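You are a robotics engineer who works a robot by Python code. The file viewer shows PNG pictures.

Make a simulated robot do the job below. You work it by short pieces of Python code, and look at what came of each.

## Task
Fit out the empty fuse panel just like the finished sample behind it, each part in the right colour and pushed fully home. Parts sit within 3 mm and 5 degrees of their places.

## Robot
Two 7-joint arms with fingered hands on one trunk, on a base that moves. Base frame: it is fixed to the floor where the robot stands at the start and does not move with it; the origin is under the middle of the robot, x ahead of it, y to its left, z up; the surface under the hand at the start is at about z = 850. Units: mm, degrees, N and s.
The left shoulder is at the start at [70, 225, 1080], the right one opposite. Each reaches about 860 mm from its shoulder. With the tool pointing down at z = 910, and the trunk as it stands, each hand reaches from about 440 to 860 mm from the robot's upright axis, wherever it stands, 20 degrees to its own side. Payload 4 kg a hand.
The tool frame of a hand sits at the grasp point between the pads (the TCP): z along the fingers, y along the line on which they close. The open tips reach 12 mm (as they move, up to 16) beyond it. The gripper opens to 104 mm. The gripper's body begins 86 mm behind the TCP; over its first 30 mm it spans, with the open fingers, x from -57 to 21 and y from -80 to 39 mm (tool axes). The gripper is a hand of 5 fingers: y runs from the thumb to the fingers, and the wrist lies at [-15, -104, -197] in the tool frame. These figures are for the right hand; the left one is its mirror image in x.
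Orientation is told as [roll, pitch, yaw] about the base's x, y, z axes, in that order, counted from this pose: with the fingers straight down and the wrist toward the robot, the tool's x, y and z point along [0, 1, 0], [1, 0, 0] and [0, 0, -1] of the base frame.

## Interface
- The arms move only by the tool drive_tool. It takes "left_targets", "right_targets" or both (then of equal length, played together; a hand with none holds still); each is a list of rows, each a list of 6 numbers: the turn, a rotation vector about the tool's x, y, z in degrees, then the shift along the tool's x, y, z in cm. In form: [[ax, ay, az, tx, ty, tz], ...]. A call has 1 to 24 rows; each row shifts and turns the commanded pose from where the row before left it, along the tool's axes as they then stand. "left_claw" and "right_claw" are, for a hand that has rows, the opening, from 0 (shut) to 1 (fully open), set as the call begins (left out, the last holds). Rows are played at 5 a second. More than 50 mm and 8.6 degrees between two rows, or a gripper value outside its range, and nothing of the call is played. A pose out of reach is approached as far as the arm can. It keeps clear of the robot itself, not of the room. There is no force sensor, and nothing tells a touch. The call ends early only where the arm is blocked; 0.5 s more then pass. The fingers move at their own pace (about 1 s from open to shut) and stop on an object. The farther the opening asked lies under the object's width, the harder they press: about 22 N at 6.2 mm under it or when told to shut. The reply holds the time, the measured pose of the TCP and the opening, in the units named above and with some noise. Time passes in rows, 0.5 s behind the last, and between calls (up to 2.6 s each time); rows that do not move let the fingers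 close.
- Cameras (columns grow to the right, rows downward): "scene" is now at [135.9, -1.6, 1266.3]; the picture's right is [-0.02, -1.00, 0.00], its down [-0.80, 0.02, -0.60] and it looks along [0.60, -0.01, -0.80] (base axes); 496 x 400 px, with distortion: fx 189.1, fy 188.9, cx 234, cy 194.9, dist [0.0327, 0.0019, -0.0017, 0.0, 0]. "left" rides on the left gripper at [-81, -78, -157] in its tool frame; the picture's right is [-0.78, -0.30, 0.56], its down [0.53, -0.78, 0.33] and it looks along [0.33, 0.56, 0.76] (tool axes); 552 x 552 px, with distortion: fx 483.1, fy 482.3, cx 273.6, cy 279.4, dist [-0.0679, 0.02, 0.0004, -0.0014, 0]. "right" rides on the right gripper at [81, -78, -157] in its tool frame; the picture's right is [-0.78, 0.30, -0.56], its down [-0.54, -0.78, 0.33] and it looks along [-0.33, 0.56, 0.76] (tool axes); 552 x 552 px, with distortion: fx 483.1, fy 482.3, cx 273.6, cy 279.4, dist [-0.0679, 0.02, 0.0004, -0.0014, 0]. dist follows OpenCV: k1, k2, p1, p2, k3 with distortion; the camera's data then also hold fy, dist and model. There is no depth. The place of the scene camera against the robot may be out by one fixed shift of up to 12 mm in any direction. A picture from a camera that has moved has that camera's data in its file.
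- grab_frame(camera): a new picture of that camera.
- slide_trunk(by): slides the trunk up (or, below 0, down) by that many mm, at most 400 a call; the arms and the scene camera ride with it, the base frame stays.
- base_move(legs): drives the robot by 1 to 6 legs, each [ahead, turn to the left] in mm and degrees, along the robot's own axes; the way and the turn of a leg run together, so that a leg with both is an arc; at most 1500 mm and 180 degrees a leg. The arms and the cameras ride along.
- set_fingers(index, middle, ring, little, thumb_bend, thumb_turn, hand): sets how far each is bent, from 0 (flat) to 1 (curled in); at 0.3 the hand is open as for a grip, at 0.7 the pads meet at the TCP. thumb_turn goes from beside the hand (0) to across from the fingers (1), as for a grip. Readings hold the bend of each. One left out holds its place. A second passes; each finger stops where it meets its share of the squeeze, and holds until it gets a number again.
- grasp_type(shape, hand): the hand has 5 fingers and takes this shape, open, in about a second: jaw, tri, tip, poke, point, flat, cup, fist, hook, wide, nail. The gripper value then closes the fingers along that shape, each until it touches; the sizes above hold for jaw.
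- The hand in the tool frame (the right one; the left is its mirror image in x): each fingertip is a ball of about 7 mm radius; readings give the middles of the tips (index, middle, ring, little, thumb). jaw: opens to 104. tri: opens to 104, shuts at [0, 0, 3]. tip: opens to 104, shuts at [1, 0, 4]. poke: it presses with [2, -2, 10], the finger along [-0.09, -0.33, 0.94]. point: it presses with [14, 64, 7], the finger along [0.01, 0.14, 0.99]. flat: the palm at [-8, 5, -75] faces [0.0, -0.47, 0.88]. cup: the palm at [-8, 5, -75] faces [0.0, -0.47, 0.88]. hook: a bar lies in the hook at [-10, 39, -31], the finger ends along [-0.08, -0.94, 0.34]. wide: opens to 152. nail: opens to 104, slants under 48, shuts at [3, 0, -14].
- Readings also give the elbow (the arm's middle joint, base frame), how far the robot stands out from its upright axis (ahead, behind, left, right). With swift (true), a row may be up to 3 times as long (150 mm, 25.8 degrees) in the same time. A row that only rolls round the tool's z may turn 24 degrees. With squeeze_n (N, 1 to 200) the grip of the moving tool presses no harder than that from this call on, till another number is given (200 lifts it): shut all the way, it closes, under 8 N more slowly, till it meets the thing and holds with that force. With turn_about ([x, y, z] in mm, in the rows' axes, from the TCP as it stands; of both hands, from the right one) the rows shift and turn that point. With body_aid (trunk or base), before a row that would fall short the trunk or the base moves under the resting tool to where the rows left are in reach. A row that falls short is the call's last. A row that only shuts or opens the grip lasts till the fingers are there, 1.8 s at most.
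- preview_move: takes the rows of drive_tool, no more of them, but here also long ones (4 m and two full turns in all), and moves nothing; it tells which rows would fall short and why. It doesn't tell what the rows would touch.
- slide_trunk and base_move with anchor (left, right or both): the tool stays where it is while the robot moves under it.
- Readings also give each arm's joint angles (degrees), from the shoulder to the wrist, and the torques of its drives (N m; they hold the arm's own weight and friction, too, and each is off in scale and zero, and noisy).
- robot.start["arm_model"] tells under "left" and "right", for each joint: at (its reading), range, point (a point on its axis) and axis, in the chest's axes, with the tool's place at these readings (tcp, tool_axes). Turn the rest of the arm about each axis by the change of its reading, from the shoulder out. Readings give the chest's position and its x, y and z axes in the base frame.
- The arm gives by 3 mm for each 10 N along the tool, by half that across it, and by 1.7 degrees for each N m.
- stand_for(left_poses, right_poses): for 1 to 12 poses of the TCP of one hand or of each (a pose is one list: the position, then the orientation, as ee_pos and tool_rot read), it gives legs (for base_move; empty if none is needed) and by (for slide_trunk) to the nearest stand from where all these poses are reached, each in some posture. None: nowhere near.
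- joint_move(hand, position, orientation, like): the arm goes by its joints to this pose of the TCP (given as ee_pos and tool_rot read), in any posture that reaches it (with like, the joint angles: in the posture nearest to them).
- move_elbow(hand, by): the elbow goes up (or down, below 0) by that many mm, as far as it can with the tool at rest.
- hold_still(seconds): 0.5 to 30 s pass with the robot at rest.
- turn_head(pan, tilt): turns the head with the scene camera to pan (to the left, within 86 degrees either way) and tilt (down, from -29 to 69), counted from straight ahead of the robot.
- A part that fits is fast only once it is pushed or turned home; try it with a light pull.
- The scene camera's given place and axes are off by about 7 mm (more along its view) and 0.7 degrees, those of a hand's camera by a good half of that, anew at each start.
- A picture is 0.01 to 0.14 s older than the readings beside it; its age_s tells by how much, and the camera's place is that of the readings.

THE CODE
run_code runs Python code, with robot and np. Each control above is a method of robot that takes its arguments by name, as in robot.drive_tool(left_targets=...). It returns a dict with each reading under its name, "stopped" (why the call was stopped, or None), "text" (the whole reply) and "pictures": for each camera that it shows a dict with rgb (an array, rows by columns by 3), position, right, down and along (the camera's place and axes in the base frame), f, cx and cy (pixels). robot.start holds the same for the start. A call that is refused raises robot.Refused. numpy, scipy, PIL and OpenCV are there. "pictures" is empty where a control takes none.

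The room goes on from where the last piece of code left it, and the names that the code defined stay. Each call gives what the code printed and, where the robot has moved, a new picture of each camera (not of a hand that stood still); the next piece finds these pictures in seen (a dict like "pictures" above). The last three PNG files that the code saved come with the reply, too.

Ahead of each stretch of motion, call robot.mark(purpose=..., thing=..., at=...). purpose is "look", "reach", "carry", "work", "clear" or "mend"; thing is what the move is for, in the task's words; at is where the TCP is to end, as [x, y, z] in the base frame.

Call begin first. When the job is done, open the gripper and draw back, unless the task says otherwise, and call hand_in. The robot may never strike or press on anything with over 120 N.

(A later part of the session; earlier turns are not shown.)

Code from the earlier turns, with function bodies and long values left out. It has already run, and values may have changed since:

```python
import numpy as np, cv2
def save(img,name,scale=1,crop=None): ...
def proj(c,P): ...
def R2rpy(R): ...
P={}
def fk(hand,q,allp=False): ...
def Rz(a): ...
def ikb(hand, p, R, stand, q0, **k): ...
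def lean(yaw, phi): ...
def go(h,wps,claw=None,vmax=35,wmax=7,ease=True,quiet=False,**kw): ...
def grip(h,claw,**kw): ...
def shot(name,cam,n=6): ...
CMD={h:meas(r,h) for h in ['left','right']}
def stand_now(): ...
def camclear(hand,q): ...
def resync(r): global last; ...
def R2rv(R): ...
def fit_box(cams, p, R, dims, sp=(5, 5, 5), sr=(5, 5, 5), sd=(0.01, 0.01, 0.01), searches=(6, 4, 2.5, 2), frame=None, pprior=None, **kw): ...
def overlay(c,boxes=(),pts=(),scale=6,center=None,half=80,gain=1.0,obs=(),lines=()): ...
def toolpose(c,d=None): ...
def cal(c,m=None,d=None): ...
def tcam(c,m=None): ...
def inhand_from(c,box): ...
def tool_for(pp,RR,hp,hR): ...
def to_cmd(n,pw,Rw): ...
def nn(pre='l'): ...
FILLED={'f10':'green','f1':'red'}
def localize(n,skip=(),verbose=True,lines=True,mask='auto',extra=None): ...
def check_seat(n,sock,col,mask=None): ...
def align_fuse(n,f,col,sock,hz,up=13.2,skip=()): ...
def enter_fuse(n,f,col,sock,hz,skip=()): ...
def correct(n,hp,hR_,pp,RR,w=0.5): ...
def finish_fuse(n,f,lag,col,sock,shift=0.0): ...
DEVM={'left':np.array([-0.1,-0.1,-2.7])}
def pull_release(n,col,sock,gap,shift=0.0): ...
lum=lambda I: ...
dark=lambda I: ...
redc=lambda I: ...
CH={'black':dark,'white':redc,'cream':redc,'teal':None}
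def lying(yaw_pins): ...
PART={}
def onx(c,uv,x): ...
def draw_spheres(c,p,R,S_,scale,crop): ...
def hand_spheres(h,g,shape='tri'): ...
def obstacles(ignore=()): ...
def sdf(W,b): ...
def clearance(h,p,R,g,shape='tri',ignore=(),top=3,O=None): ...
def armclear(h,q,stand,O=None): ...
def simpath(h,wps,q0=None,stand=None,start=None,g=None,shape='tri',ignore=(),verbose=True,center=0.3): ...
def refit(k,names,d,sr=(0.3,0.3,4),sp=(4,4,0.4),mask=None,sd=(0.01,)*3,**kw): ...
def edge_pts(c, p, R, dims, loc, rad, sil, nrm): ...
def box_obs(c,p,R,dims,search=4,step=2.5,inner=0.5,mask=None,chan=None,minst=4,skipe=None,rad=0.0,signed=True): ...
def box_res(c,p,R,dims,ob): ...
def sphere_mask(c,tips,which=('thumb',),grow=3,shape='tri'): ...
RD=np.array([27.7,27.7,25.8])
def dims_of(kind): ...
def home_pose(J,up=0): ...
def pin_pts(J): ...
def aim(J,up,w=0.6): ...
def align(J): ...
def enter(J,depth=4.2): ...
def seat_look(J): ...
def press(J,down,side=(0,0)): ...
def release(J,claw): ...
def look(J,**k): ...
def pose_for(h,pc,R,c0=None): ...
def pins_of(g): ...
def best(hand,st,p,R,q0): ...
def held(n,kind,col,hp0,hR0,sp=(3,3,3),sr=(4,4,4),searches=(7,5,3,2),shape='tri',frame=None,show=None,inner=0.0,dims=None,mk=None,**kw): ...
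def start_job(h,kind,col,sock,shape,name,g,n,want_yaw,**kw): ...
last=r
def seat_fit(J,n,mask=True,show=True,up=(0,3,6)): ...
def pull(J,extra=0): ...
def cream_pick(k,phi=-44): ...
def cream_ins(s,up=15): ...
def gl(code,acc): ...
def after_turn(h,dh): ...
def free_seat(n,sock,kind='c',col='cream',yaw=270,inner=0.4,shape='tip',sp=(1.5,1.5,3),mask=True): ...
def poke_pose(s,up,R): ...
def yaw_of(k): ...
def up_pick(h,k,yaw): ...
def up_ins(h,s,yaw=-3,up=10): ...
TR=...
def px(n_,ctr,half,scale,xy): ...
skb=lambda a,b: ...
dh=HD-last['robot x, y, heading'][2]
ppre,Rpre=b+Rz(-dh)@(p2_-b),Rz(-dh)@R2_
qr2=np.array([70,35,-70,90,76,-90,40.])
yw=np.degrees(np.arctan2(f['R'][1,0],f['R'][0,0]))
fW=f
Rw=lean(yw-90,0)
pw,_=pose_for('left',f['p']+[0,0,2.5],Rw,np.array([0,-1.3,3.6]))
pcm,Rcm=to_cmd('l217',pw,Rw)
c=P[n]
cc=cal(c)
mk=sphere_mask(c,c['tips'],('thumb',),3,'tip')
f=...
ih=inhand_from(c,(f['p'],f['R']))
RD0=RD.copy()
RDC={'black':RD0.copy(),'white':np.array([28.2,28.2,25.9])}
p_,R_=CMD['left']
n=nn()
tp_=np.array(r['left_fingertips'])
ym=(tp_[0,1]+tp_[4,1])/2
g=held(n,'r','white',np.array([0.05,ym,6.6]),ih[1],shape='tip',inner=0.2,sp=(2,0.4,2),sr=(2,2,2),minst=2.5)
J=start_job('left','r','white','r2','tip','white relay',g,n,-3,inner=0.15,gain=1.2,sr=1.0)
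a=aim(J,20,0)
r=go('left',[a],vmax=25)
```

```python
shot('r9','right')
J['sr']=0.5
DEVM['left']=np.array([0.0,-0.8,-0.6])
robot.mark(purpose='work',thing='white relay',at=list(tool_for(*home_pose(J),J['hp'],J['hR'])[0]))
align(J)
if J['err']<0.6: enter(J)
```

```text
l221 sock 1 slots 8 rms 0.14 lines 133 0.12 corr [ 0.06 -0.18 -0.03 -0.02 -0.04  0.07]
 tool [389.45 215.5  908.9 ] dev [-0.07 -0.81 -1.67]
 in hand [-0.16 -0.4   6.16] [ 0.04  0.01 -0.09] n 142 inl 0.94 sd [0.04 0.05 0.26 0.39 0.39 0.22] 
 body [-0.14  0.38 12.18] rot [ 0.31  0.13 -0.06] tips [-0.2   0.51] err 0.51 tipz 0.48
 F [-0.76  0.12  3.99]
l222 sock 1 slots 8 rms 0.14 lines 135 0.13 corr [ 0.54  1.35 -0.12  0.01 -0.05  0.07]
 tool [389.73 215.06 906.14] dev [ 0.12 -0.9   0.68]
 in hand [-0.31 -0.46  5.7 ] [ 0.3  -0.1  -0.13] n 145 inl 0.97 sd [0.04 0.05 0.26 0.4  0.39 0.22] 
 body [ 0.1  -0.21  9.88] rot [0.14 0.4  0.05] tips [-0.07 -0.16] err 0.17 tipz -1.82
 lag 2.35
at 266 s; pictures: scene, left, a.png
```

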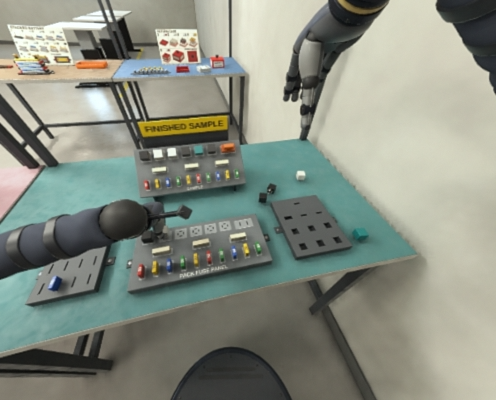

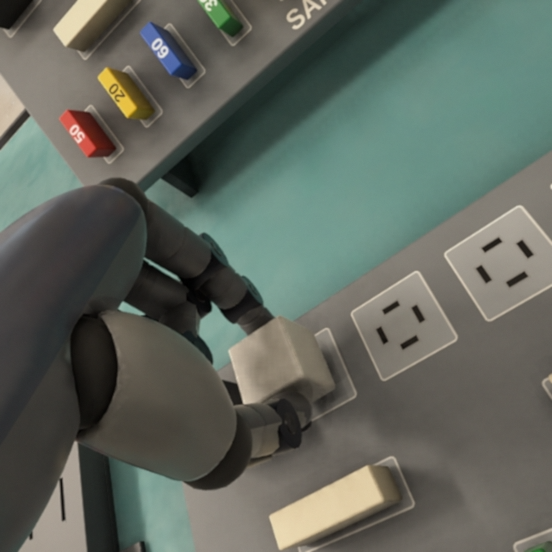

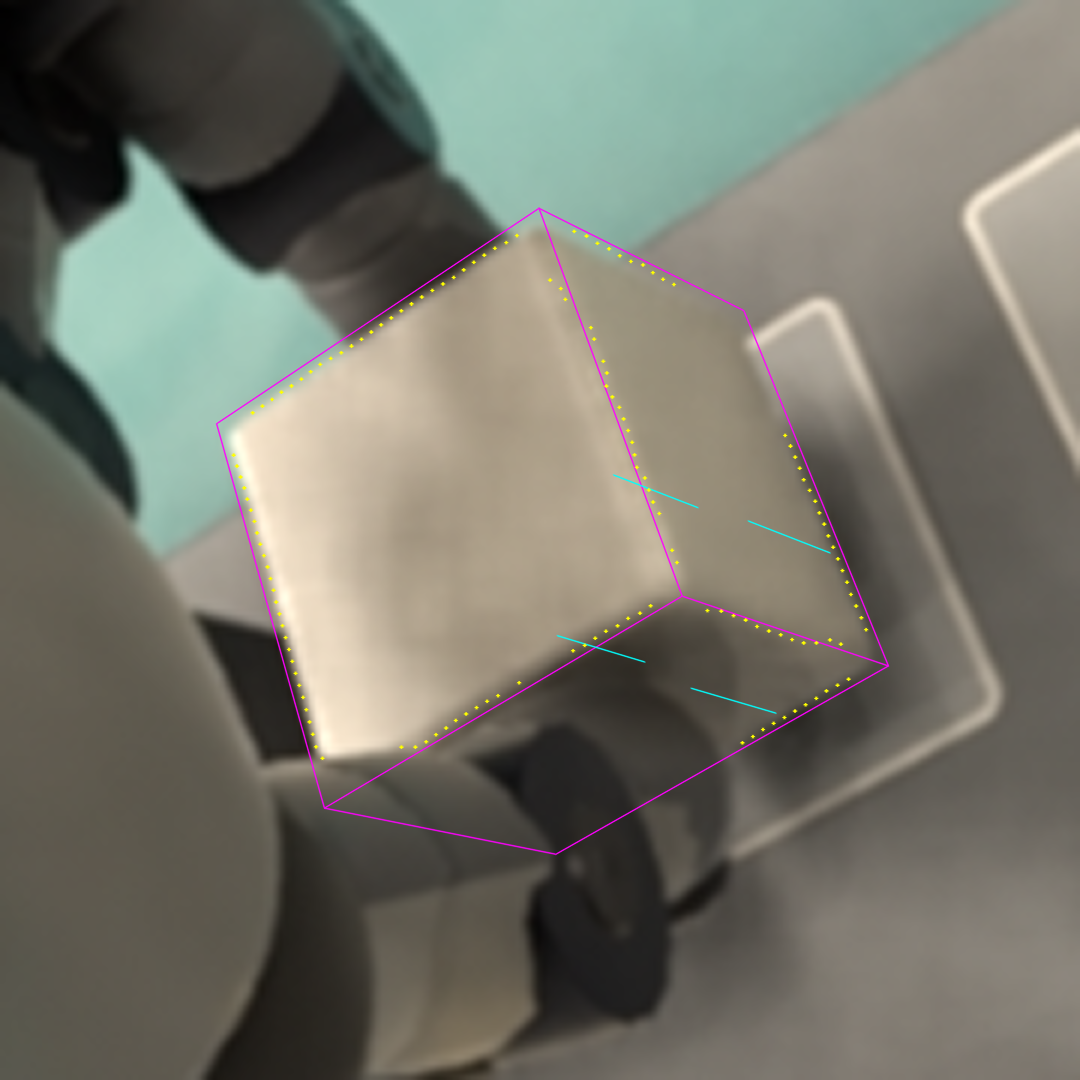

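```python
press(J,10)
print(J['gap'],J['F'])
if J['gap']<7.5:
    press(J,15)
    print(J['gap'],J['F'])
```

```text
F [-0.85  0.4  12.75] open 22.4
l223 sock 1 slots 8 rms 0.16 lines 133 0.13 corr [ 0.31  0.44  0.05  0.   -0.05  0.03]
 tool [389.44 214.72 900.35] dev [-0.16 -1.24  4.89]
 seat [ 0.13 -0.24  5.14] [-0.03  0.38  0.2 ] 113 0.93 in hand [ 0.05 -0.18  4.66]
5.142898398703437 [-0.85  0.4  12.75]
 F [ 1.22  2.91 29.42] open 22.8
l224 sock 1 slots 8 rms 0.16 lines 122 0.15 corr [ 0.1   0.28 -0.04 -0.02 -0.06  0.07]
 tool [389.25 214.52 893.97] dev [-0.35 -1.44 13.51]
 seat [-0.08 -0.05  0.29] [0.11 0.01 0.22] 123 0.99 in hand [ 0.49 -0.23  3.13]
0.2890930212213334 [ 1.22  2.91 29.42]
at 268 s; pictures: scene, right, left, a.png
```

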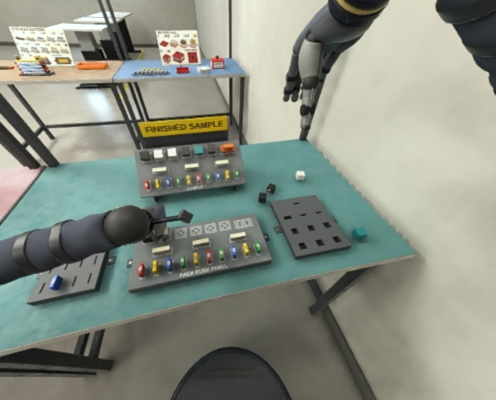

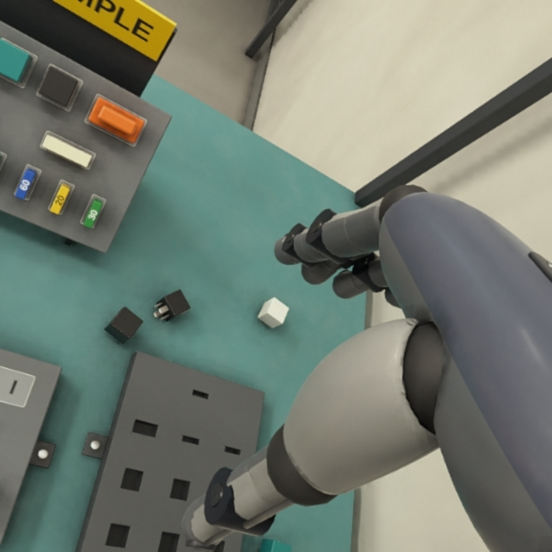

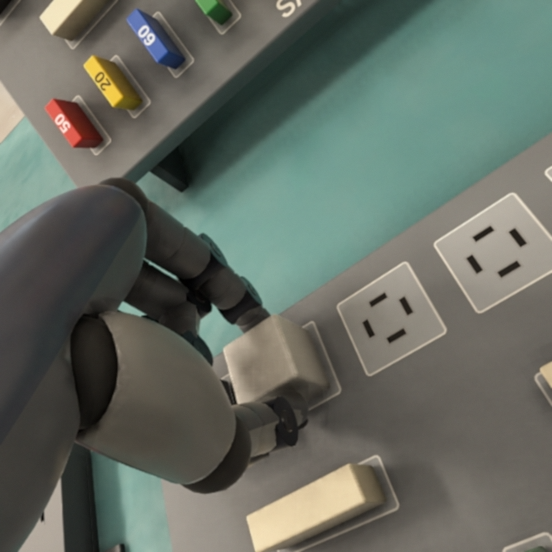

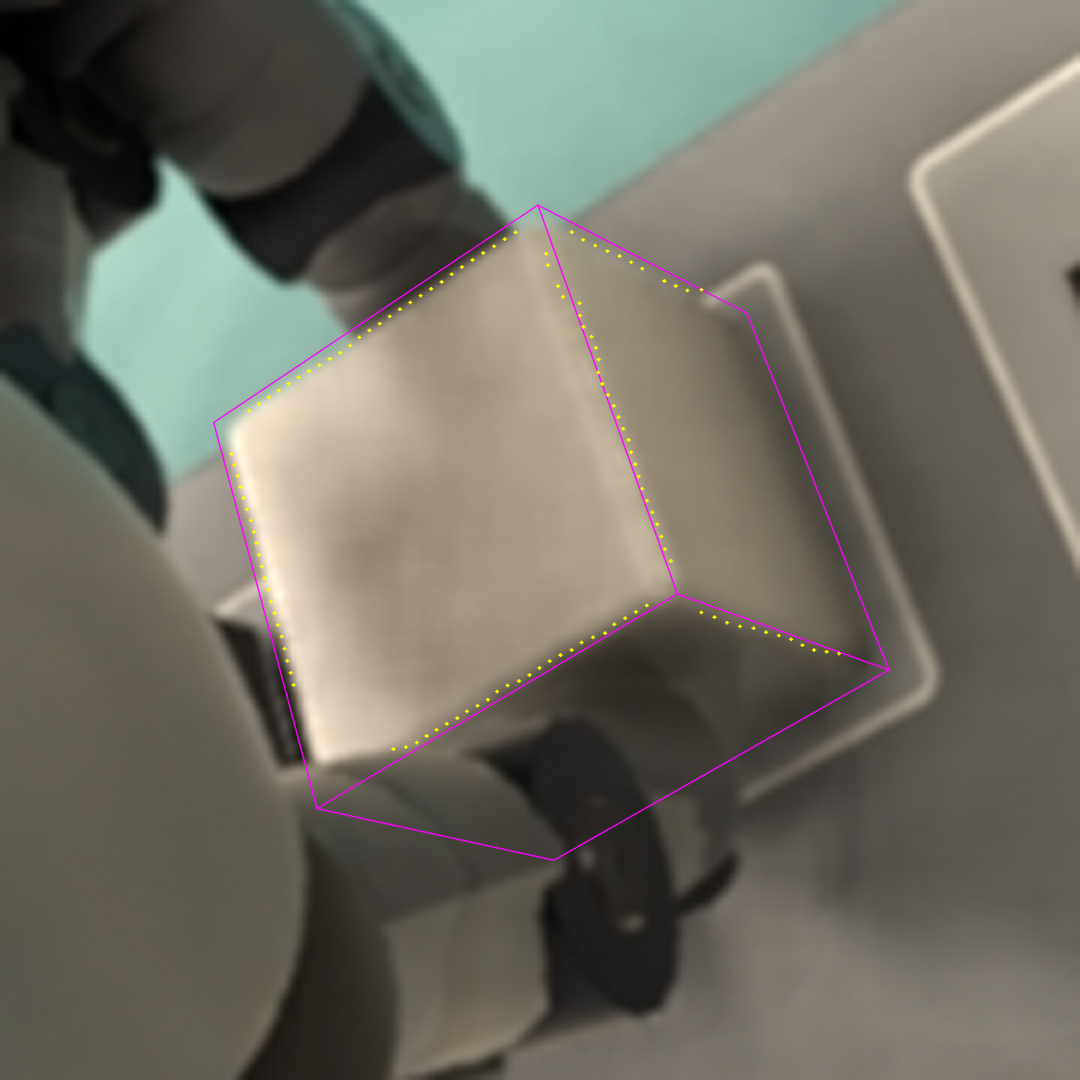

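```python
press(J,4)
print(J['gap'],J['F'])
if J['gap']<0.6: pull(J,1.0)
```

```text
F [-0.15  3.92 36.68] open 23.2
l225 sock 1 slots 8 rms 0.17 lines 128 0.12 corr [ 0.45  0.56 -0.15  0.03 -0.06 -0.  ]
 tool [389.44 214.43 893.19] dev [-0.16 -1.53 16.73]
 seat [-0.1  -0.07  0.33] [ 0.19 -0.11  0.22] 122 0.99 in hand [ 0.58 -0.44  2.31]
0.32546298472595936 [-0.15  3.92 36.68]
 pull F [-0.42 -0.55 -8.43]
l226 sock 1 slots 8 rms 0.18 lines 124 0.15 corr [ 0.57  1.17  0.25 -0.01 -0.06  0.07]
 tool [389.94 214.86 896.08] dev [ 0.33 -1.1  -5.28]
 seat [ 0.11 -0.21  0.88] [0.01 0.64 0.26] 115 1.0 in hand [-0.09 -0.64  4.64]
 gap 0.33 -> 0.88
at 270 s; pictures: scene, right, a.png
```

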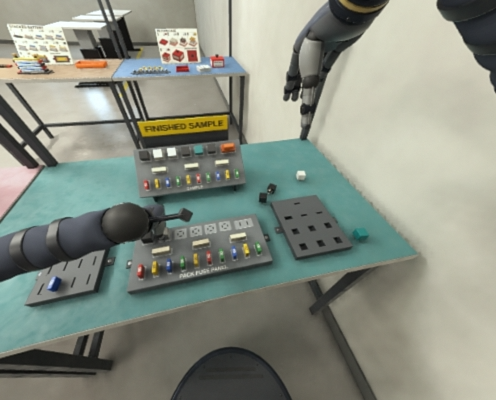

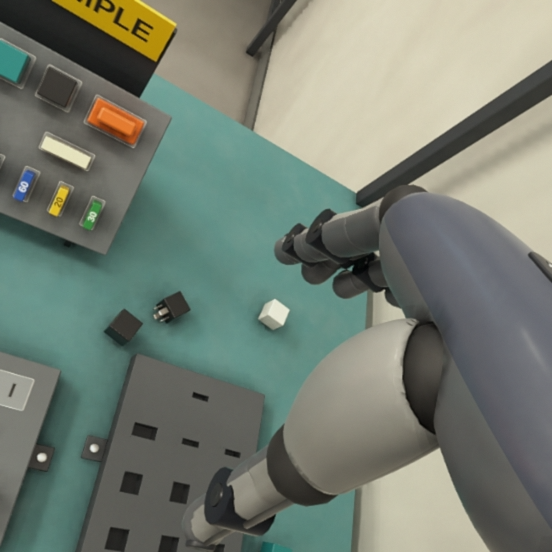

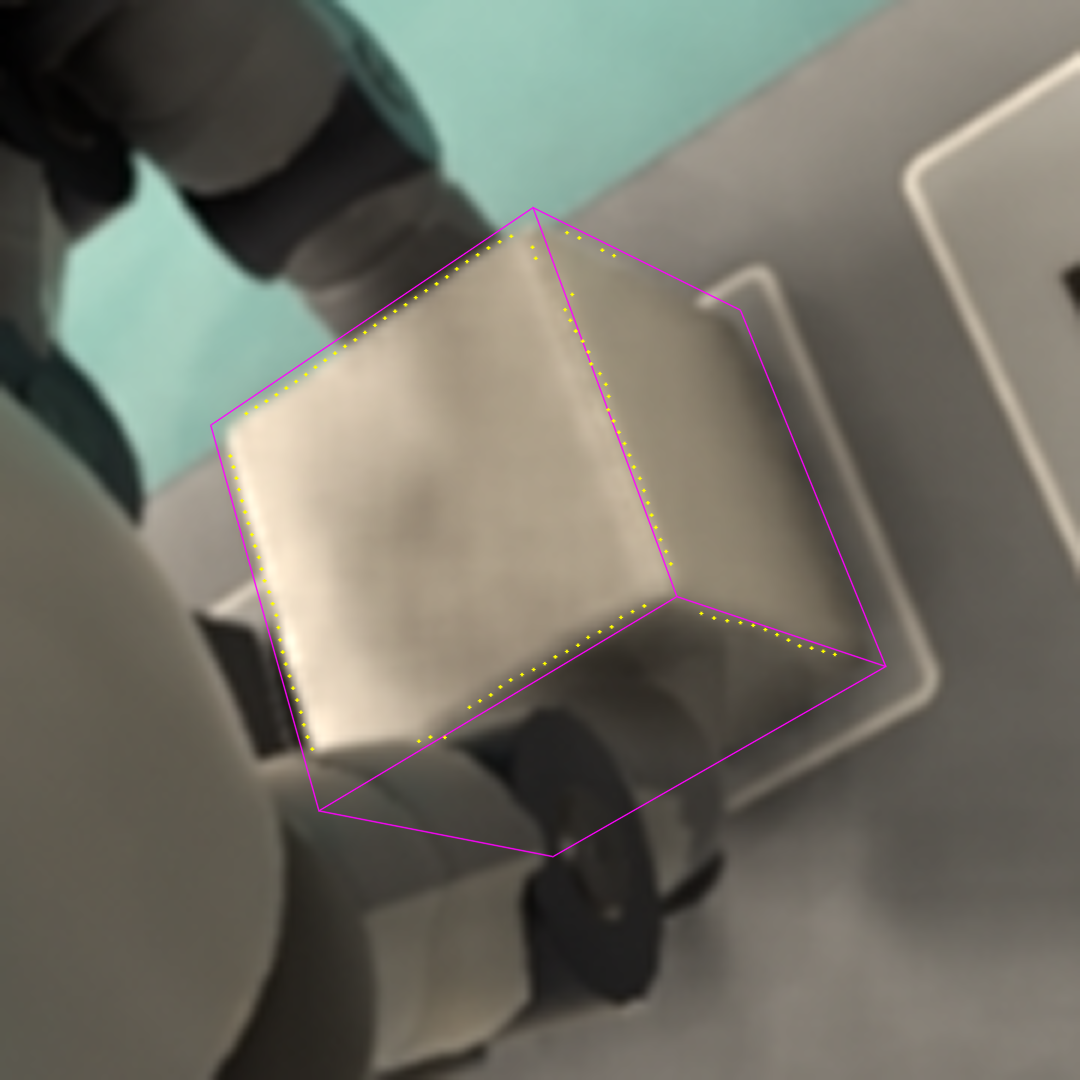

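```python
seat_look(J)
press(J,22.5)
print(J['gap'],J['F'])
```

```text
l227 sock 1 slots 8 rms 0.18 lines 124 0.15 corr [ 0.57  1.17  0.25 -0.01 -0.06  0.07]
 tool [389.94 214.86 896.08] dev [ 0.33 -1.1  -5.28]
 seat [ 0.14 -0.18  0.83] [-0.02  0.65  0.27] 114 1.0 in hand [-0.06 -0.62  4.69]
 F [-0.72  3.93 28.6 ] open 22.6
l228 sock 1 slots 8 rms 0.17 lines 122 0.15 corr [ 0.31  1.13  0.78 -0.03 -0.06  0.08]
 tool [389.74 214.16 892.92] dev [ 0.13 -1.8  14.06]
 seat [-0.07 -0.12  0.22] [0.12 0.03 0.43] 120 0.97 in hand [ 0.78 -0.71  2.14]
0.2195389896328379 [-0.72  3.93 28.6 ]
at 272 s; pictures: scene, right, left, a.png
```

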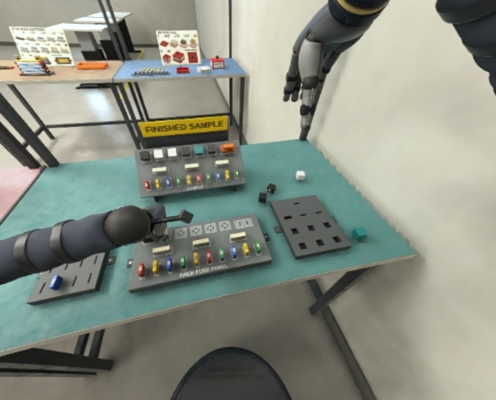

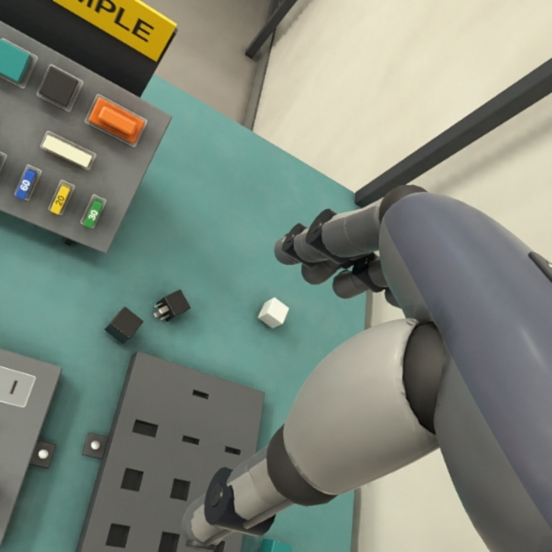

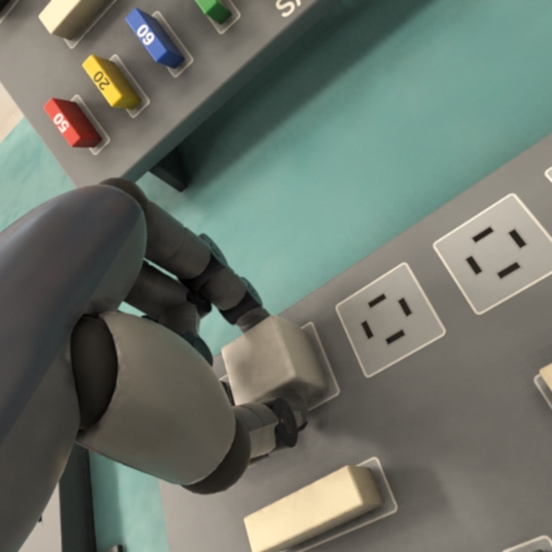

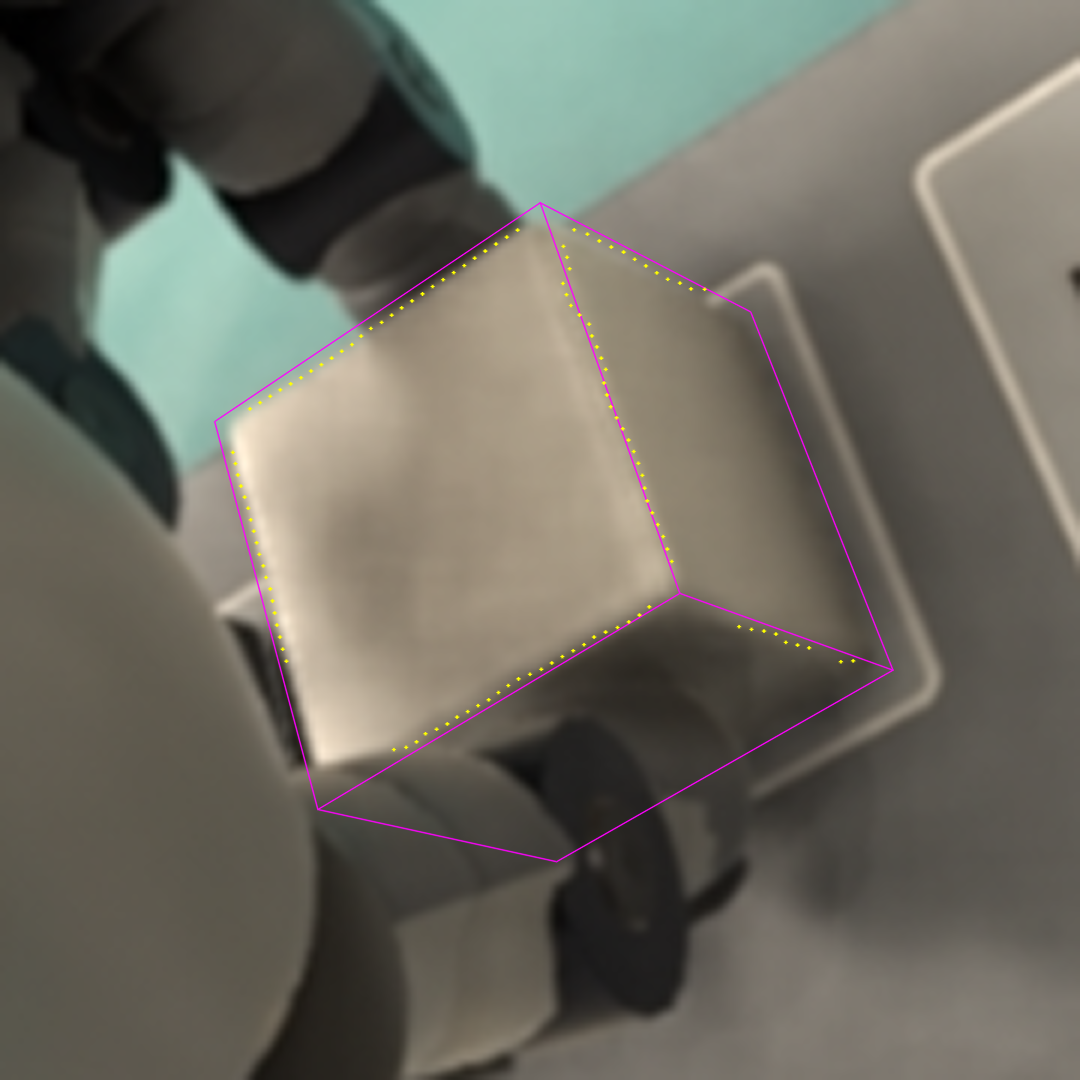

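```python
def relax(J,extra=0.0):
    h=J['h'];p0,Rc=CMD[h];J['zt']=toolpose(P[J['n']])[0][2]-J['z0']+extra
    go(h,[(np.r_[p0[:2],J['zt']+1.0],Rc)],vmax=16,ease=False,quiet=True)
print(J['z0'],J['zt'])
relax(J);print(J['zt'],CMD['left'][0])
J['zt']-=1.0
via=release(J,0.40)
p_,R_=CMD['left']
r=go('left',[via,(np.array([392,228,975.]),lean(-10,-12))])
n=nn();shot(n,'left');localize(n,tuple(FILLED))
free_seat(n,'r2','r','white',J['yaw'],0.15,sp=(0.25,0.25,3))
free_seat(n,'c1',sp=(0.25,0.25,3));free_seat(n,'c2',sp=(0.25,0.25,3))
stq=stand_now();qL=np.array(last['left_joint angles'])
res=[]
for xy in ((470,-10),(470,-50),(480,-80),(470,40),(500,-120),(513,-189)):
    for yw in (-20,-40,-60,-80):
        pl=pose_for('left',[*xy,867],lean(yw,-44));pr=pose_for('right',[*xy,867],lean(yw,0))
        print(xy,yw,best('left',stq,*pl,qL),best('right',stq,*pr,qr2)[0],clearance('left',*pl,0.4,'tip',ignore=('b3','table'),top=2),clearance('right',*pr,0.4,'tip',ignore=('b3','table'),top=1))
```

```text
-1.6654357633526615 895.8570989872707
894.5830400258617 [389.61 215.96 895.58]
t=275.1 left pos [392.3 224.3 975.7] rot [11.9, -0.3, -9.8] dev [ 0.3 -3.7  0.7] rdev [-0.2 -0.3  0.2] open 42.2 q [67.6, 50.1, -69.5, 131.9, 41.4, -104.0, 69.4] elb [274.9, 523.5, 1110.1] chestz 1191.3 stopped None
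l229 sock 1 slots 3 rms 0.23 lines 110 0.08 corr [ 0.2   1.2  -0.3   0.05 -0.02  0.01]
l229 r2 [-0.06 -0.04  0.59] [-0.6  0.2 -0.2] 111 0.99 [0.18 0.17 0.35] tool [ 2.66 11.18 97.53] meas [ 3.1   9.18 98.1 ] corr [ 0.2  1.2 -0.3]
l229 c1 [-0.06  0.06  0.62] [-0.8 -0.3  1.1] 120 0.98 [0.16 0.22 0.45] tool [55.32  3.28 97.53] meas [55.75  1.28 98.1 ] corr [ 0.2  1.2 -0.3]
l229 c2 [0. 0. 0.] [0. 0. 0.] 0 0 [0.25 0.25 3.  ] tool [ 61.3  113.11  97.53] meas [ 61.73 111.11  98.1 ] corr [ 0.2  1.2 -0.3]
(470, -10) -20 (15, 107) 33 [(23.0, 'panel', 'thumb1'), (33.7, 'sfuses', 'little1')] [(21.6, 'sfuses', 'index2')]
(470, -10) -40 (24, 107) 23 [(18.9, 'panel', 'thumb1'), (33.0, 'b2', 'index2')] [(23.7, 'sfuses', 'index2')]
(470, -10) -60 (36, 107) 14 [(10.6, 'f10', 'camera'), (12.9, 'f9', 'camera')] [(29.7, 'sfuses', 'index2')]
(470, -10) -80 (45, 107) 8 [(10.3, 'f8', 'camera'), (13.4, 'f7', 'camera')] [(37.7, 'panel', 'little0')]
(470, -50) -20 (6, 107) 35 [(12.7, 'b2', 'index2'), (24.5, 'panel', 'thumb1')] [(19.6, 'sfuses', 'index2')]
(470, -50) -40 (18, 107) 24 [(8.0, 'b2', 'index2'), (20.2, 'panel', 'thumb1')] [(22.2, 'sfuses', 'index2')]
(470, -50) -60 (29, 107) 15 [(15.4, 'f10', 'camera'), (17.0, 'b2', 'index2')] [(27.0, 'b2', 'ring1')]
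(470, -50) -80 (38, 107) 9 [(9.3, 'f9', 'camera'), (16.0, 'f8', 'camera')] [(32.0, 'b2', 'middle1')]
(480, -80) -20 (-48, 107) 38 [(-1.2, 'b2', 'index2'), (27.1, 'splate', 'ring1')] [(17.6, 'b2', 'ring1')]
(480, -80) -40 (12, 107) 27 [(-4.2, 'b2', 'index1'), (29.2, 'panel', 'thumb1')] [(14.3, 'b2', 'ring1')]
(480, -80) -60 (23, 107) 18 [(-5.6, 'b2', 'index1'), (26.2, 'panel', 'thumb2')] [(13.6, 'b2', 'ring1')]
(480, -80) -80 (33, 107) 11 [(0.8, 'b2', 'index1'), (10.5, 'f10', 'camera')] [(12.5, 'b2', 'middle1')]
(470, 40) -20 (12, 107) 31 [(21.1, 'panel', 'thumb1'), (36.4, 'sfuses', 'little1')] [(24.2, 'sfuses', 'index2')]
(470, 40) -40 (22, 107) 21 [(9.1, 'f10', 'camera'), (17.4, 'panel', 'thumb1')] [(26.3, 'sfuses', 'index2')]
(470, 40) -60 (38, 107) 14 [(9.0, 'f8', 'camera'), (16.8, 'panel', 'thumb1')] [(32.3, 'sfuses', 'index2')]
(470, 40) -80 (38, 107) 8 [(9.1, 'f6', 'camera'), (17.0, 'f7', 'camera')] [(36.4, 'panel', 'little0')]
(500, -120) -20 (-57, 107) 42 [(-12.0, 'b2', 'thumb1'), (23.0, 'tray', 'thumb1')] [(0.5, 'b2', 'thumb0')]
(500, -120) -40 (1, 107) 31 [(-12.0, 'b2', 'thumb1'), (26.3, 'tray', 'thumb2')] [(5.1, 'b2', 'thumb0')]
(500, -120) -60 (15, 107) 21 [(-6.1, 'b2', 'thumb1'), (32.8, 'tray', 'index2')] [(7.8, 'b2', 'thumb0')]
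(500, -120) -80 (25, 107) 14 [(-8.7, 'b2', 'index1'), (20.8, 'f10', 'camera')] [(8.4, 'b2', 'index0')]
(513, -189) -20 (-118, 107) 48 [(31.9, 'tray', 'thumb1'), (42.1, 'b2', 'thumb0')] [(27.2, 'b2', 'thumb1')]
(513, -189) -40 (-50, 107) 37 [(27.6, 'tray', 'thumb1'), (32.8, 'b2', 'thumb1')] [(24.0, 'b2', 'thumb1')]
(513, -189) -60 (-140, 107) 27 [(20.4, 'b2', 'thumb1'), (26.9, 'tray', 'thumb2')] [(25.3, 'b2', 'thumb1')]
(513, -189) -80 (11, 107) 19 [(8.0, 'b2', 'thumb1'), (28.6, 'tray', 'thumb2')] [(15.9, 'srelays', 'camera')]
at 275 s; pictures: scene, right, left
```

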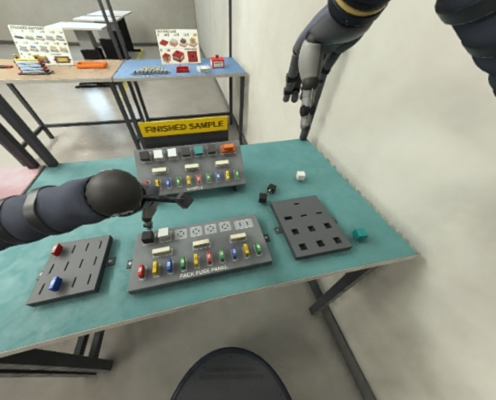

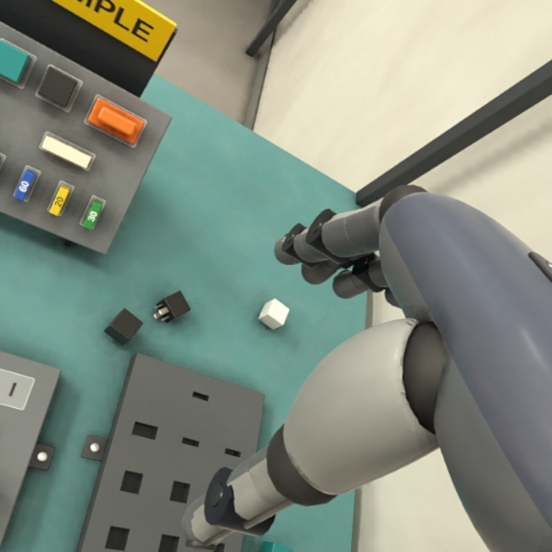

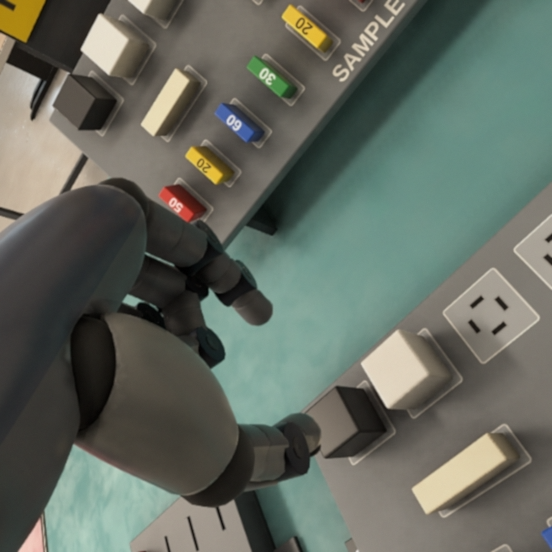

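```python
def fkb(h,q,stand=None):
    stand=stand or stand_now();Tp,TR_,pts,_=fk(h,q,True);Rb_=Rz(stand[2]);o=np.array([stand[0],stand[1],stand[3]])
    return o+Rb_@Tp,Rb_@TR_,[o+Rb_@p for p in pts]
qa=np.array(last['right_joint angles']);print(qa,fkb('right',qa)[0],CMD['right'][0])
stq=stand_now()
for tgt_,yw in (((470,-230,1010),30),((500,-200,960),42.5),((430,-230,1100),20)):
    qb,e,el=ikb('right',np.array(tgt_,float),lean(yw,0),stq,np.array([80,30,-80,70,100,-65,-20.]),iters=100);print(tgt_,qb.round(),e,el.round())
    for t in np.linspace(0,1,9):
        q=qa+(qb-qa)*t;p,R,pts=fkb('right',q)
        d=np.array(tgt_)-CMD['right'][0];d/=np.linalg.norm(d);v=p-CMD['right'][0]
        print('   ',p.round(),'off',round(np.linalg.norm(v-(v@d)*d)),'wrist',pts[5].round(),'elb',pts[3].round(),clearance('right',p,R,1.0,'tip',top=1),int(camclear('right',q)))
```

```text
[ 104.5   33.6  -59.6  106.2 -104.   111.3 -115. ] [ 337.82 -100.24 1245.86] [ 338.6 -100.5 1245.8]
(470, -230, 1010) [ 85.  45. -79.  77.  94. -61. -15.] 0.0019460248764718818 [  87. -367. 1173.]
    [ 338. -100. 1246.] off 1 wrist [ 233.  -89. 1443.] elb [ 124. -324. 1272.] [(342.8, 'srelays', 'index0')] 107
    [ 321.   -2. 1237.] off 91 wrist [ 265. -110. 1424.] elb [ 122. -331. 1259.] [(328.6, 'f9', 'index0')] 107
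    [ 308.   65. 1298.] off 123 wrist [ 294. -132. 1402.] elb [ 119. -337. 1246.] [(350.9, 'wall', 'wrist0')] 107
    [ 347.   65. 1391.] off 124 wrist [ 319. -157. 1376.] elb [ 115. -342. 1233.] [(328.2, 'wall', 'wrist0')] 107
    [ 441.   -7. 1443.] off 188 wrist [ 342. -182. 1346.] elb [ 111. -348. 1220.] [(303.8, 'wall', 'wrist0')] 107
    [ 544. -116. 1401.] off 257 wrist [ 360. -209. 1314.] elb [ 106. -353. 1208.] [(277.8, 'wall', 'wrist0')] 107
    [ 596. -210. 1271.] off 243 wrist [ 374. -237. 1280.] elb [ 100. -358. 1196.] [(228.8, 'sign', 'index1')] 107
    [ 565. -248. 1116.] off 140 wrist [ 383. -266. 1244.] elb [  94. -363. 1184.] [(188.9, 'srelays', 'index1')] 107
    [ 470. -230. 1010.] off 0 wrist [ 387. -295. 1207.] elb [  87. -367. 1173.] [(125.9, 'b3', 'index0')] 107
(500, -200, 960) [ 80.  35. -77.  64.  99. -61. -34.] 0.013985847202167048 [ 127. -332. 1146.]
    [ 338. -100. 1246.] off 1 wrist [ 233.  -89. 1443.] elb [ 124. -324. 1272.] [(342.8, 'srelays', 'index0')] 107
    [ 324.    3. 1236.] off 101 wrist [ 273. -108. 1423.] elb [ 128. -326. 1257.] [(328.0, 'f9', 'index0')] 107
    [ 317.   72. 1300.] off 149 wrist [ 311. -129. 1398.] elb [ 130. -327. 1241.] [(345.5, 'srelays', 'little2')] 107
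    [ 368.   69. 1394.] off 162 wrist [ 345. -152. 1367.] elb [ 132. -329. 1225.] [(334.2, 'wall', 'wrist0')] 107
    [ 477.   -9. 1438.] off 223 wrist [ 374. -176. 1331.] elb [ 132. -330. 1209.] [(311.7, 'wall', 'wrist0')] 107
    [ 588. -121. 1377.] off 282 wrist [ 398. -201. 1291.] elb [ 132. -330. 1194.] [(247.2, 'sign', 'index2')] 107
    [ 637. -209. 1227.] off 257 wrist [ 416. -228. 1248.] elb [ 131. -331. 1178.] [(172.0, 'sign', 'index2')] 107
    [ 599. -233. 1061.] off 143 wrist [ 428. -254. 1203.] elb [ 129. -331. 1162.] [(133.5, 'srelays', 'index2')] 106
    [ 500. -200.  960.] off 0 wrist [ 433. -282. 1157.] elb [ 127. -332. 1146.] [(68.3, 'b3', 'index0')] 102
(430, -230, 1100) [ 95.  51. -78.  89.  90. -68.   5.] 0.00494614891189784 [  57. -385. 1214.]
    [ 338. -100. 1246.] off 1 wrist [ 233.  -89. 1443.] elb [ 124. -324. 1272.] [(342.8, 'srelays', 'index0')] 107
    [ 318.   -0. 1245.] off 76 wrist [ 253. -109. 1430.] elb [ 117. -333. 1264.] [(337.1, 'f9', 'index0')] 107
    [ 298.   68. 1313.] off 87 wrist [ 272. -130. 1415.] elb [ 110. -342. 1257.] [(352.5, 'wall', 'wrist0')] 107
    [ 323.   69. 1414.] off 88 wrist [ 289. -152. 1399.] elb [ 102. -350. 1249.] [(331.1, 'wall', 'wrist0')] 107
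    [ 402.   -0. 1479.] off 179 wrist [ 304. -176. 1381.] elb [  94. -358. 1242.] [(308.4, 'wall', 'wrist0')] 107
    [ 496. -106. 1455.] off 252 wrist [ 316. -200. 1362.] elb [  86. -365. 1234.] [(284.3, 'wall', 'wrist0')] 107
    [ 548. -198. 1344.] off 237 wrist [ 326. -226. 1341.] elb [  76. -372. 1227.] [(259.0, 'wall', 'wrist0')] 107
    [ 523. -240. 1202.] off 136 wrist [ 333. -253. 1320.] elb [  67. -379. 1221.] [(232.8, 'wall', 'wrist0')] 107
    [ 430. -230. 1100.] off 0 wrist [ 337. -280. 1297.] elb [  57. -385. 1214.] [(205.8, 'wall', 'wrist0')] 107
at 275 s; pictures: none, as the robot has not moved
```

```python
robot.mark(purpose='reach',thing='black relay',at=list(TR['b3v'][0]))
r=robot.grasp_type(shape='tip',hand='right');last=r;print(r['stopped'],r['right_fingertips'])
try:
    r=robot.joint_move(hand='right',position=[495,-205,975],orientation=[0,0,40],like=[82,38,-78,68,98,-61,-28]);last=r
    CMD['right']=(np.array([495,-205,975.]),lean(40,0))
    print(r['stopped'],r['t'] if 't' in r else '',r['right_ee_pos'],r['right_tool_rot'],r['right_joint angles'],r['right_elbow'],r['left_ee_pos'],r['chest position'])
    shot('r10','right')
except robot.Refused as e: print('refused',e)
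```

```text
None [[1.1, 57.3, 2.9], [-9.5, -3.0, -46.5], [-24.7, -8.0, -51.7], [-37.6, -9.1, -56.0], [-0.1, -58.4, 2.3]]
None 281.3 [493.8, -205.2, 974.7] [0.2, 0.1, 39.8] [80.8, 37.4, -76.3, 67.1, 97.4, -61.6, -29.3] [119.8, -342.1, 1149.2] [392.4, 224.6, 975.2] [-109.8, 139.2, 1190.2]
at 281 s; pictures: scene, right
```

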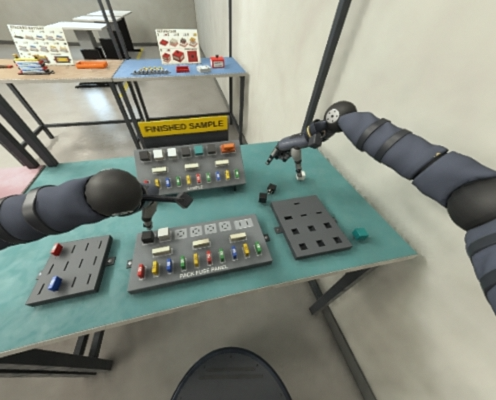

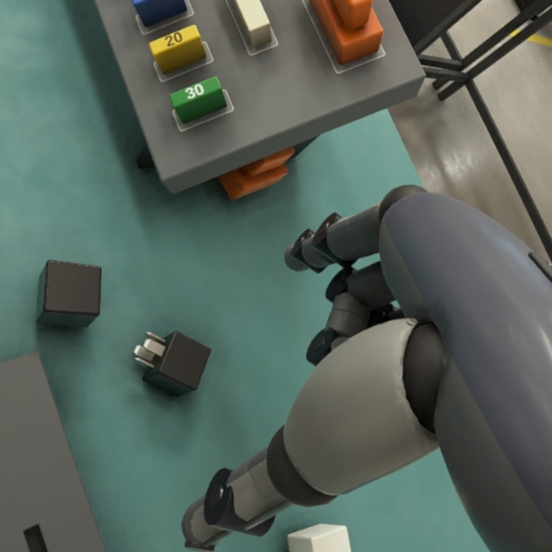

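```python
RD[:]=RDC['black']
c=P['r10'];cc=cal(c)
fits={}
for k in ('b2','b3'):
    g=PART[k]
    f=fit_box([cc],g['p'],g['R'],RD,sp=(5,5,2),sr=(0.3,0.3,4),chan=CH['black'],searches=(12,8,6,4,2.5,1.5),step=2,rad=1.6,inner=0.0,minst=2.5)
    fits[k]=f;print(k,f['p'],R2rv(f['R']@g['R'].T),f['n'],f['inl'],f['sd'][:3])
save(overlay(cc,[(f['p'],f['R'],RD) for f in fits.values()],center=(125,335),half=110,scale=5,gain=1.5),'a.png')
tc=tcam(c);tips=np.array(c['tips'])
def tipview(c,idx=(0,4),half=40,scale=8):
    tc=tcam(c);ims=[]
    for i in idx:
        t=np.array(c['tips'])[i];uv=proj(tc,[t])[0];im=overlay(tc,[],center=tuple(np.clip(uv,half,551-half)),half=half,scale=scale,gain=1.5).copy()
        ctr=np.clip(uv,half,551-half);x0=int(ctr[0])-half;y0=int(ctr[1])-half
        d=t-tc['position'];d/=np.linalg.norm(d);e1=np.cross(d,[0,0,1.]);e1/=np.linalg.norm(e1);e2=np.cross(d,e1)
        ring=np.array([t+7.2*(np.cos(a)*e1+np.sin(a)*e2) for a in np.linspace(0,2*np.pi,40)])
        for u in proj(tc,ring): cv2.circle(im,(int((u[0]-x0+0.5)*scale),int((u[1]-y0+0.5)*scale)),2,(255,0,255),-1)
        ims.append(im)
    return np.hstack(ims)
save(np.vstack([tipview(c),tipview(P['l229'])]),'b.png')
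```

```text
b2 [ 463.72 -133.27  879.21] [ 0.08  0.19 -0.54] 75 0.9733333333333334 [0.26 0.22 0.75]
b3 [ 511.12 -189.46  866.68] [-0.    0.07 -0.01] 68 0.9558823529411765 [0.41 0.07 0.8 ]
at 281 s; pictures: a.png, b.png
```

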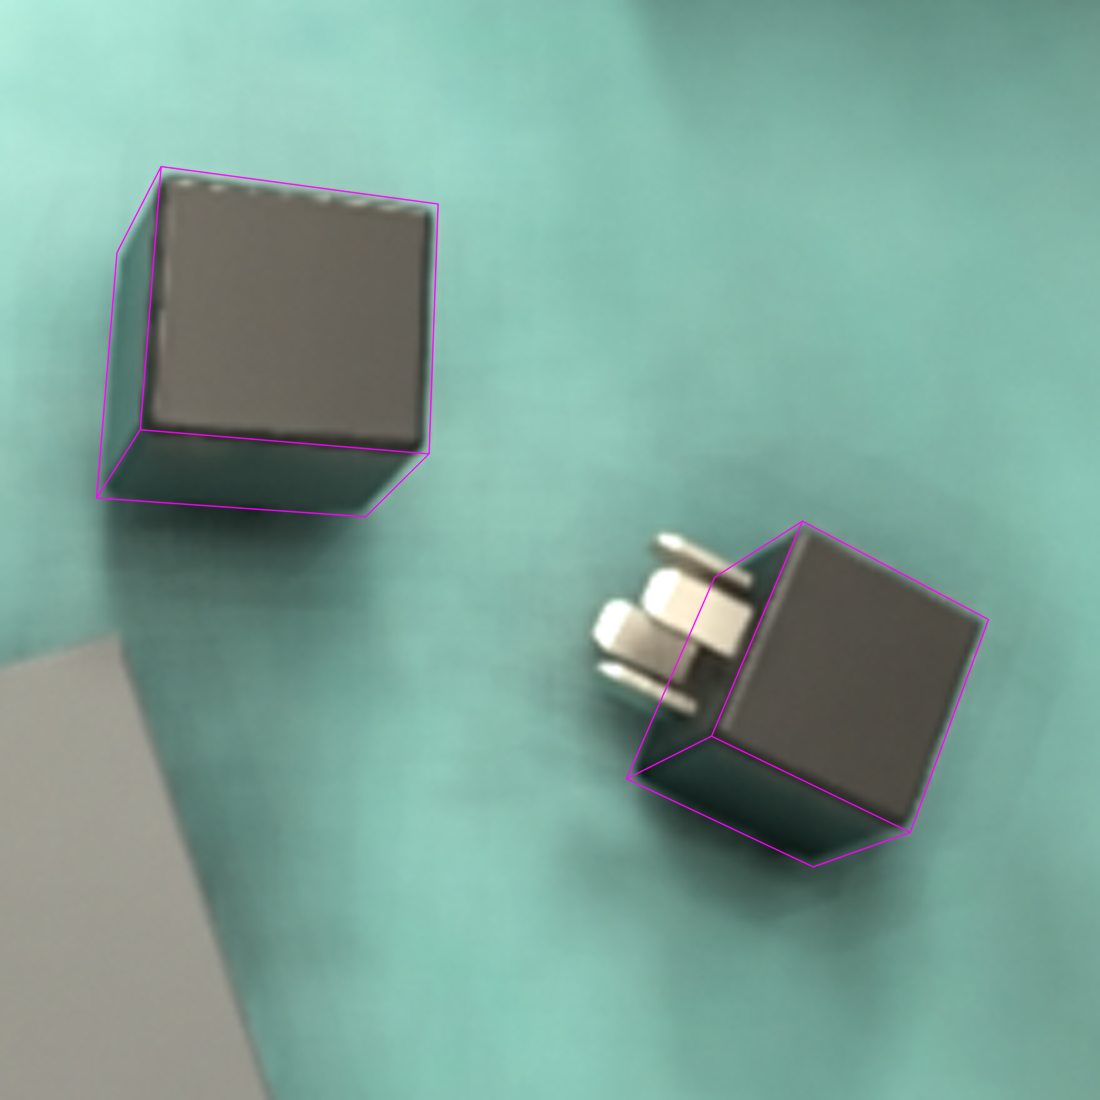

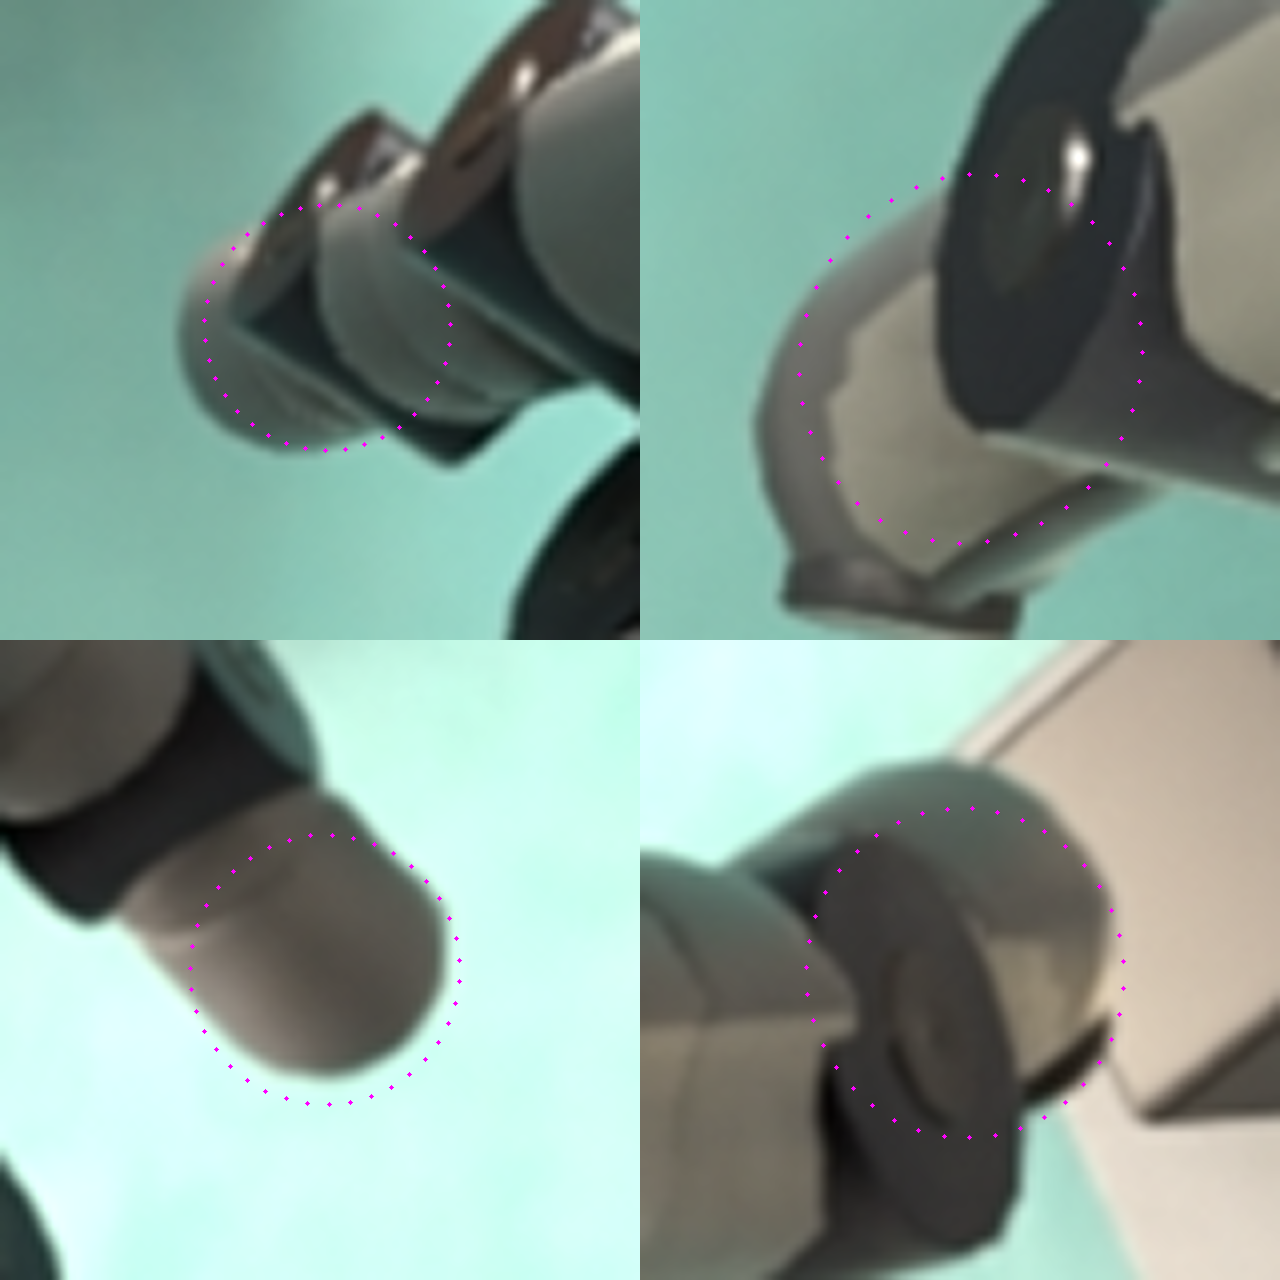

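```python
Rw=lean(42.5,0)
pw,_=pose_for('right',[512.5,-189.2,867.5],Rw,np.array([0.5,-0.5,3.6]))
wps=[(pw+[0,0,35],Rw),(pw+[0.6,0,0],Rw)]
simpath('right',wps,g=0.42,shape='tip',ignore=('b3',))
r=go('right',wps,claw=0.42,vmax=22)
n=nn('r');shot(n,'right');print(n,r['right_fingertips'])
c=P[n];cc=cal(c);mk=sphere_mask(c,c['tips'],('thumb',),3,'tip')
f=fit_box([cc],fits['b3']['p'],fits['b3']['R'],RD,sp=(3,3,1.5),sr=(0.3,0.3,2),chan=CH['black'],searches=(10,7,5,3,2),step=2,rad=1.6,inner=0.0,minst=2.5,mask=mk)
print(f['p'],f['n'],f['inl'],f['sd'][:3]);ih=inhand_from(c,(f['p'],f['R']));print(ih)
save(overlay(cc,[(f['p'],f['R'],RD)],half=100,scale=5,obs=f['obs'],gain=1.5),'a.png')
save(np.hstack([P[n]['rgb'],P['l218']['rgb'][:,::-1]]),'b.png',scale=1.5)
```

```text
err 0.0 margin 54 q [ 75.  31. -76.  58.  98. -57. -37.] elb [ 139. -315. 1119.] cam 103
  err 0.0 margin 53 q [ 72.  30. -76.  56.  97. -55. -40.] elb [ 140. -308. 1102.] cam 103
  hand (7.4, 'table', 'index0') arm (114.0, 'wall')
t=283.1 right pos [ 514.1 -189.5  871.4] rot [0.0, 0.0, 42.2] dev [ 0.3 -0.3  0.3] rdev [ 0.   0.  -0.3] open 44.5 q [72.1, 30.0, -76.7, 55.6, 98.1, -54.3, -40.4] elb [140.8, -309.3, 1105.5] chestz 1189.9 stopped None
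r230 [[-0.1, 28.2, 3.0], [-8.7, -3.4, -47.0], [-24.9, -6.6, -55.1], [-37.3, -9.2, -62.3], [-0.2, -29.3, 2.9]]
[ 511.45 -189.55  864.56] 93 0.956989247311828 [0.25 0.05 0.33]
(array([ 2.39, -2.06,  6.9 ]), array([[ 0.01, -0.  , -1.  ],
       [ 1.  ,  0.  ,  0.01],
       [ 0.  , -1.  ,  0.  ]]))
at 283 s; pictures: scene, right, a.png, b.png
```

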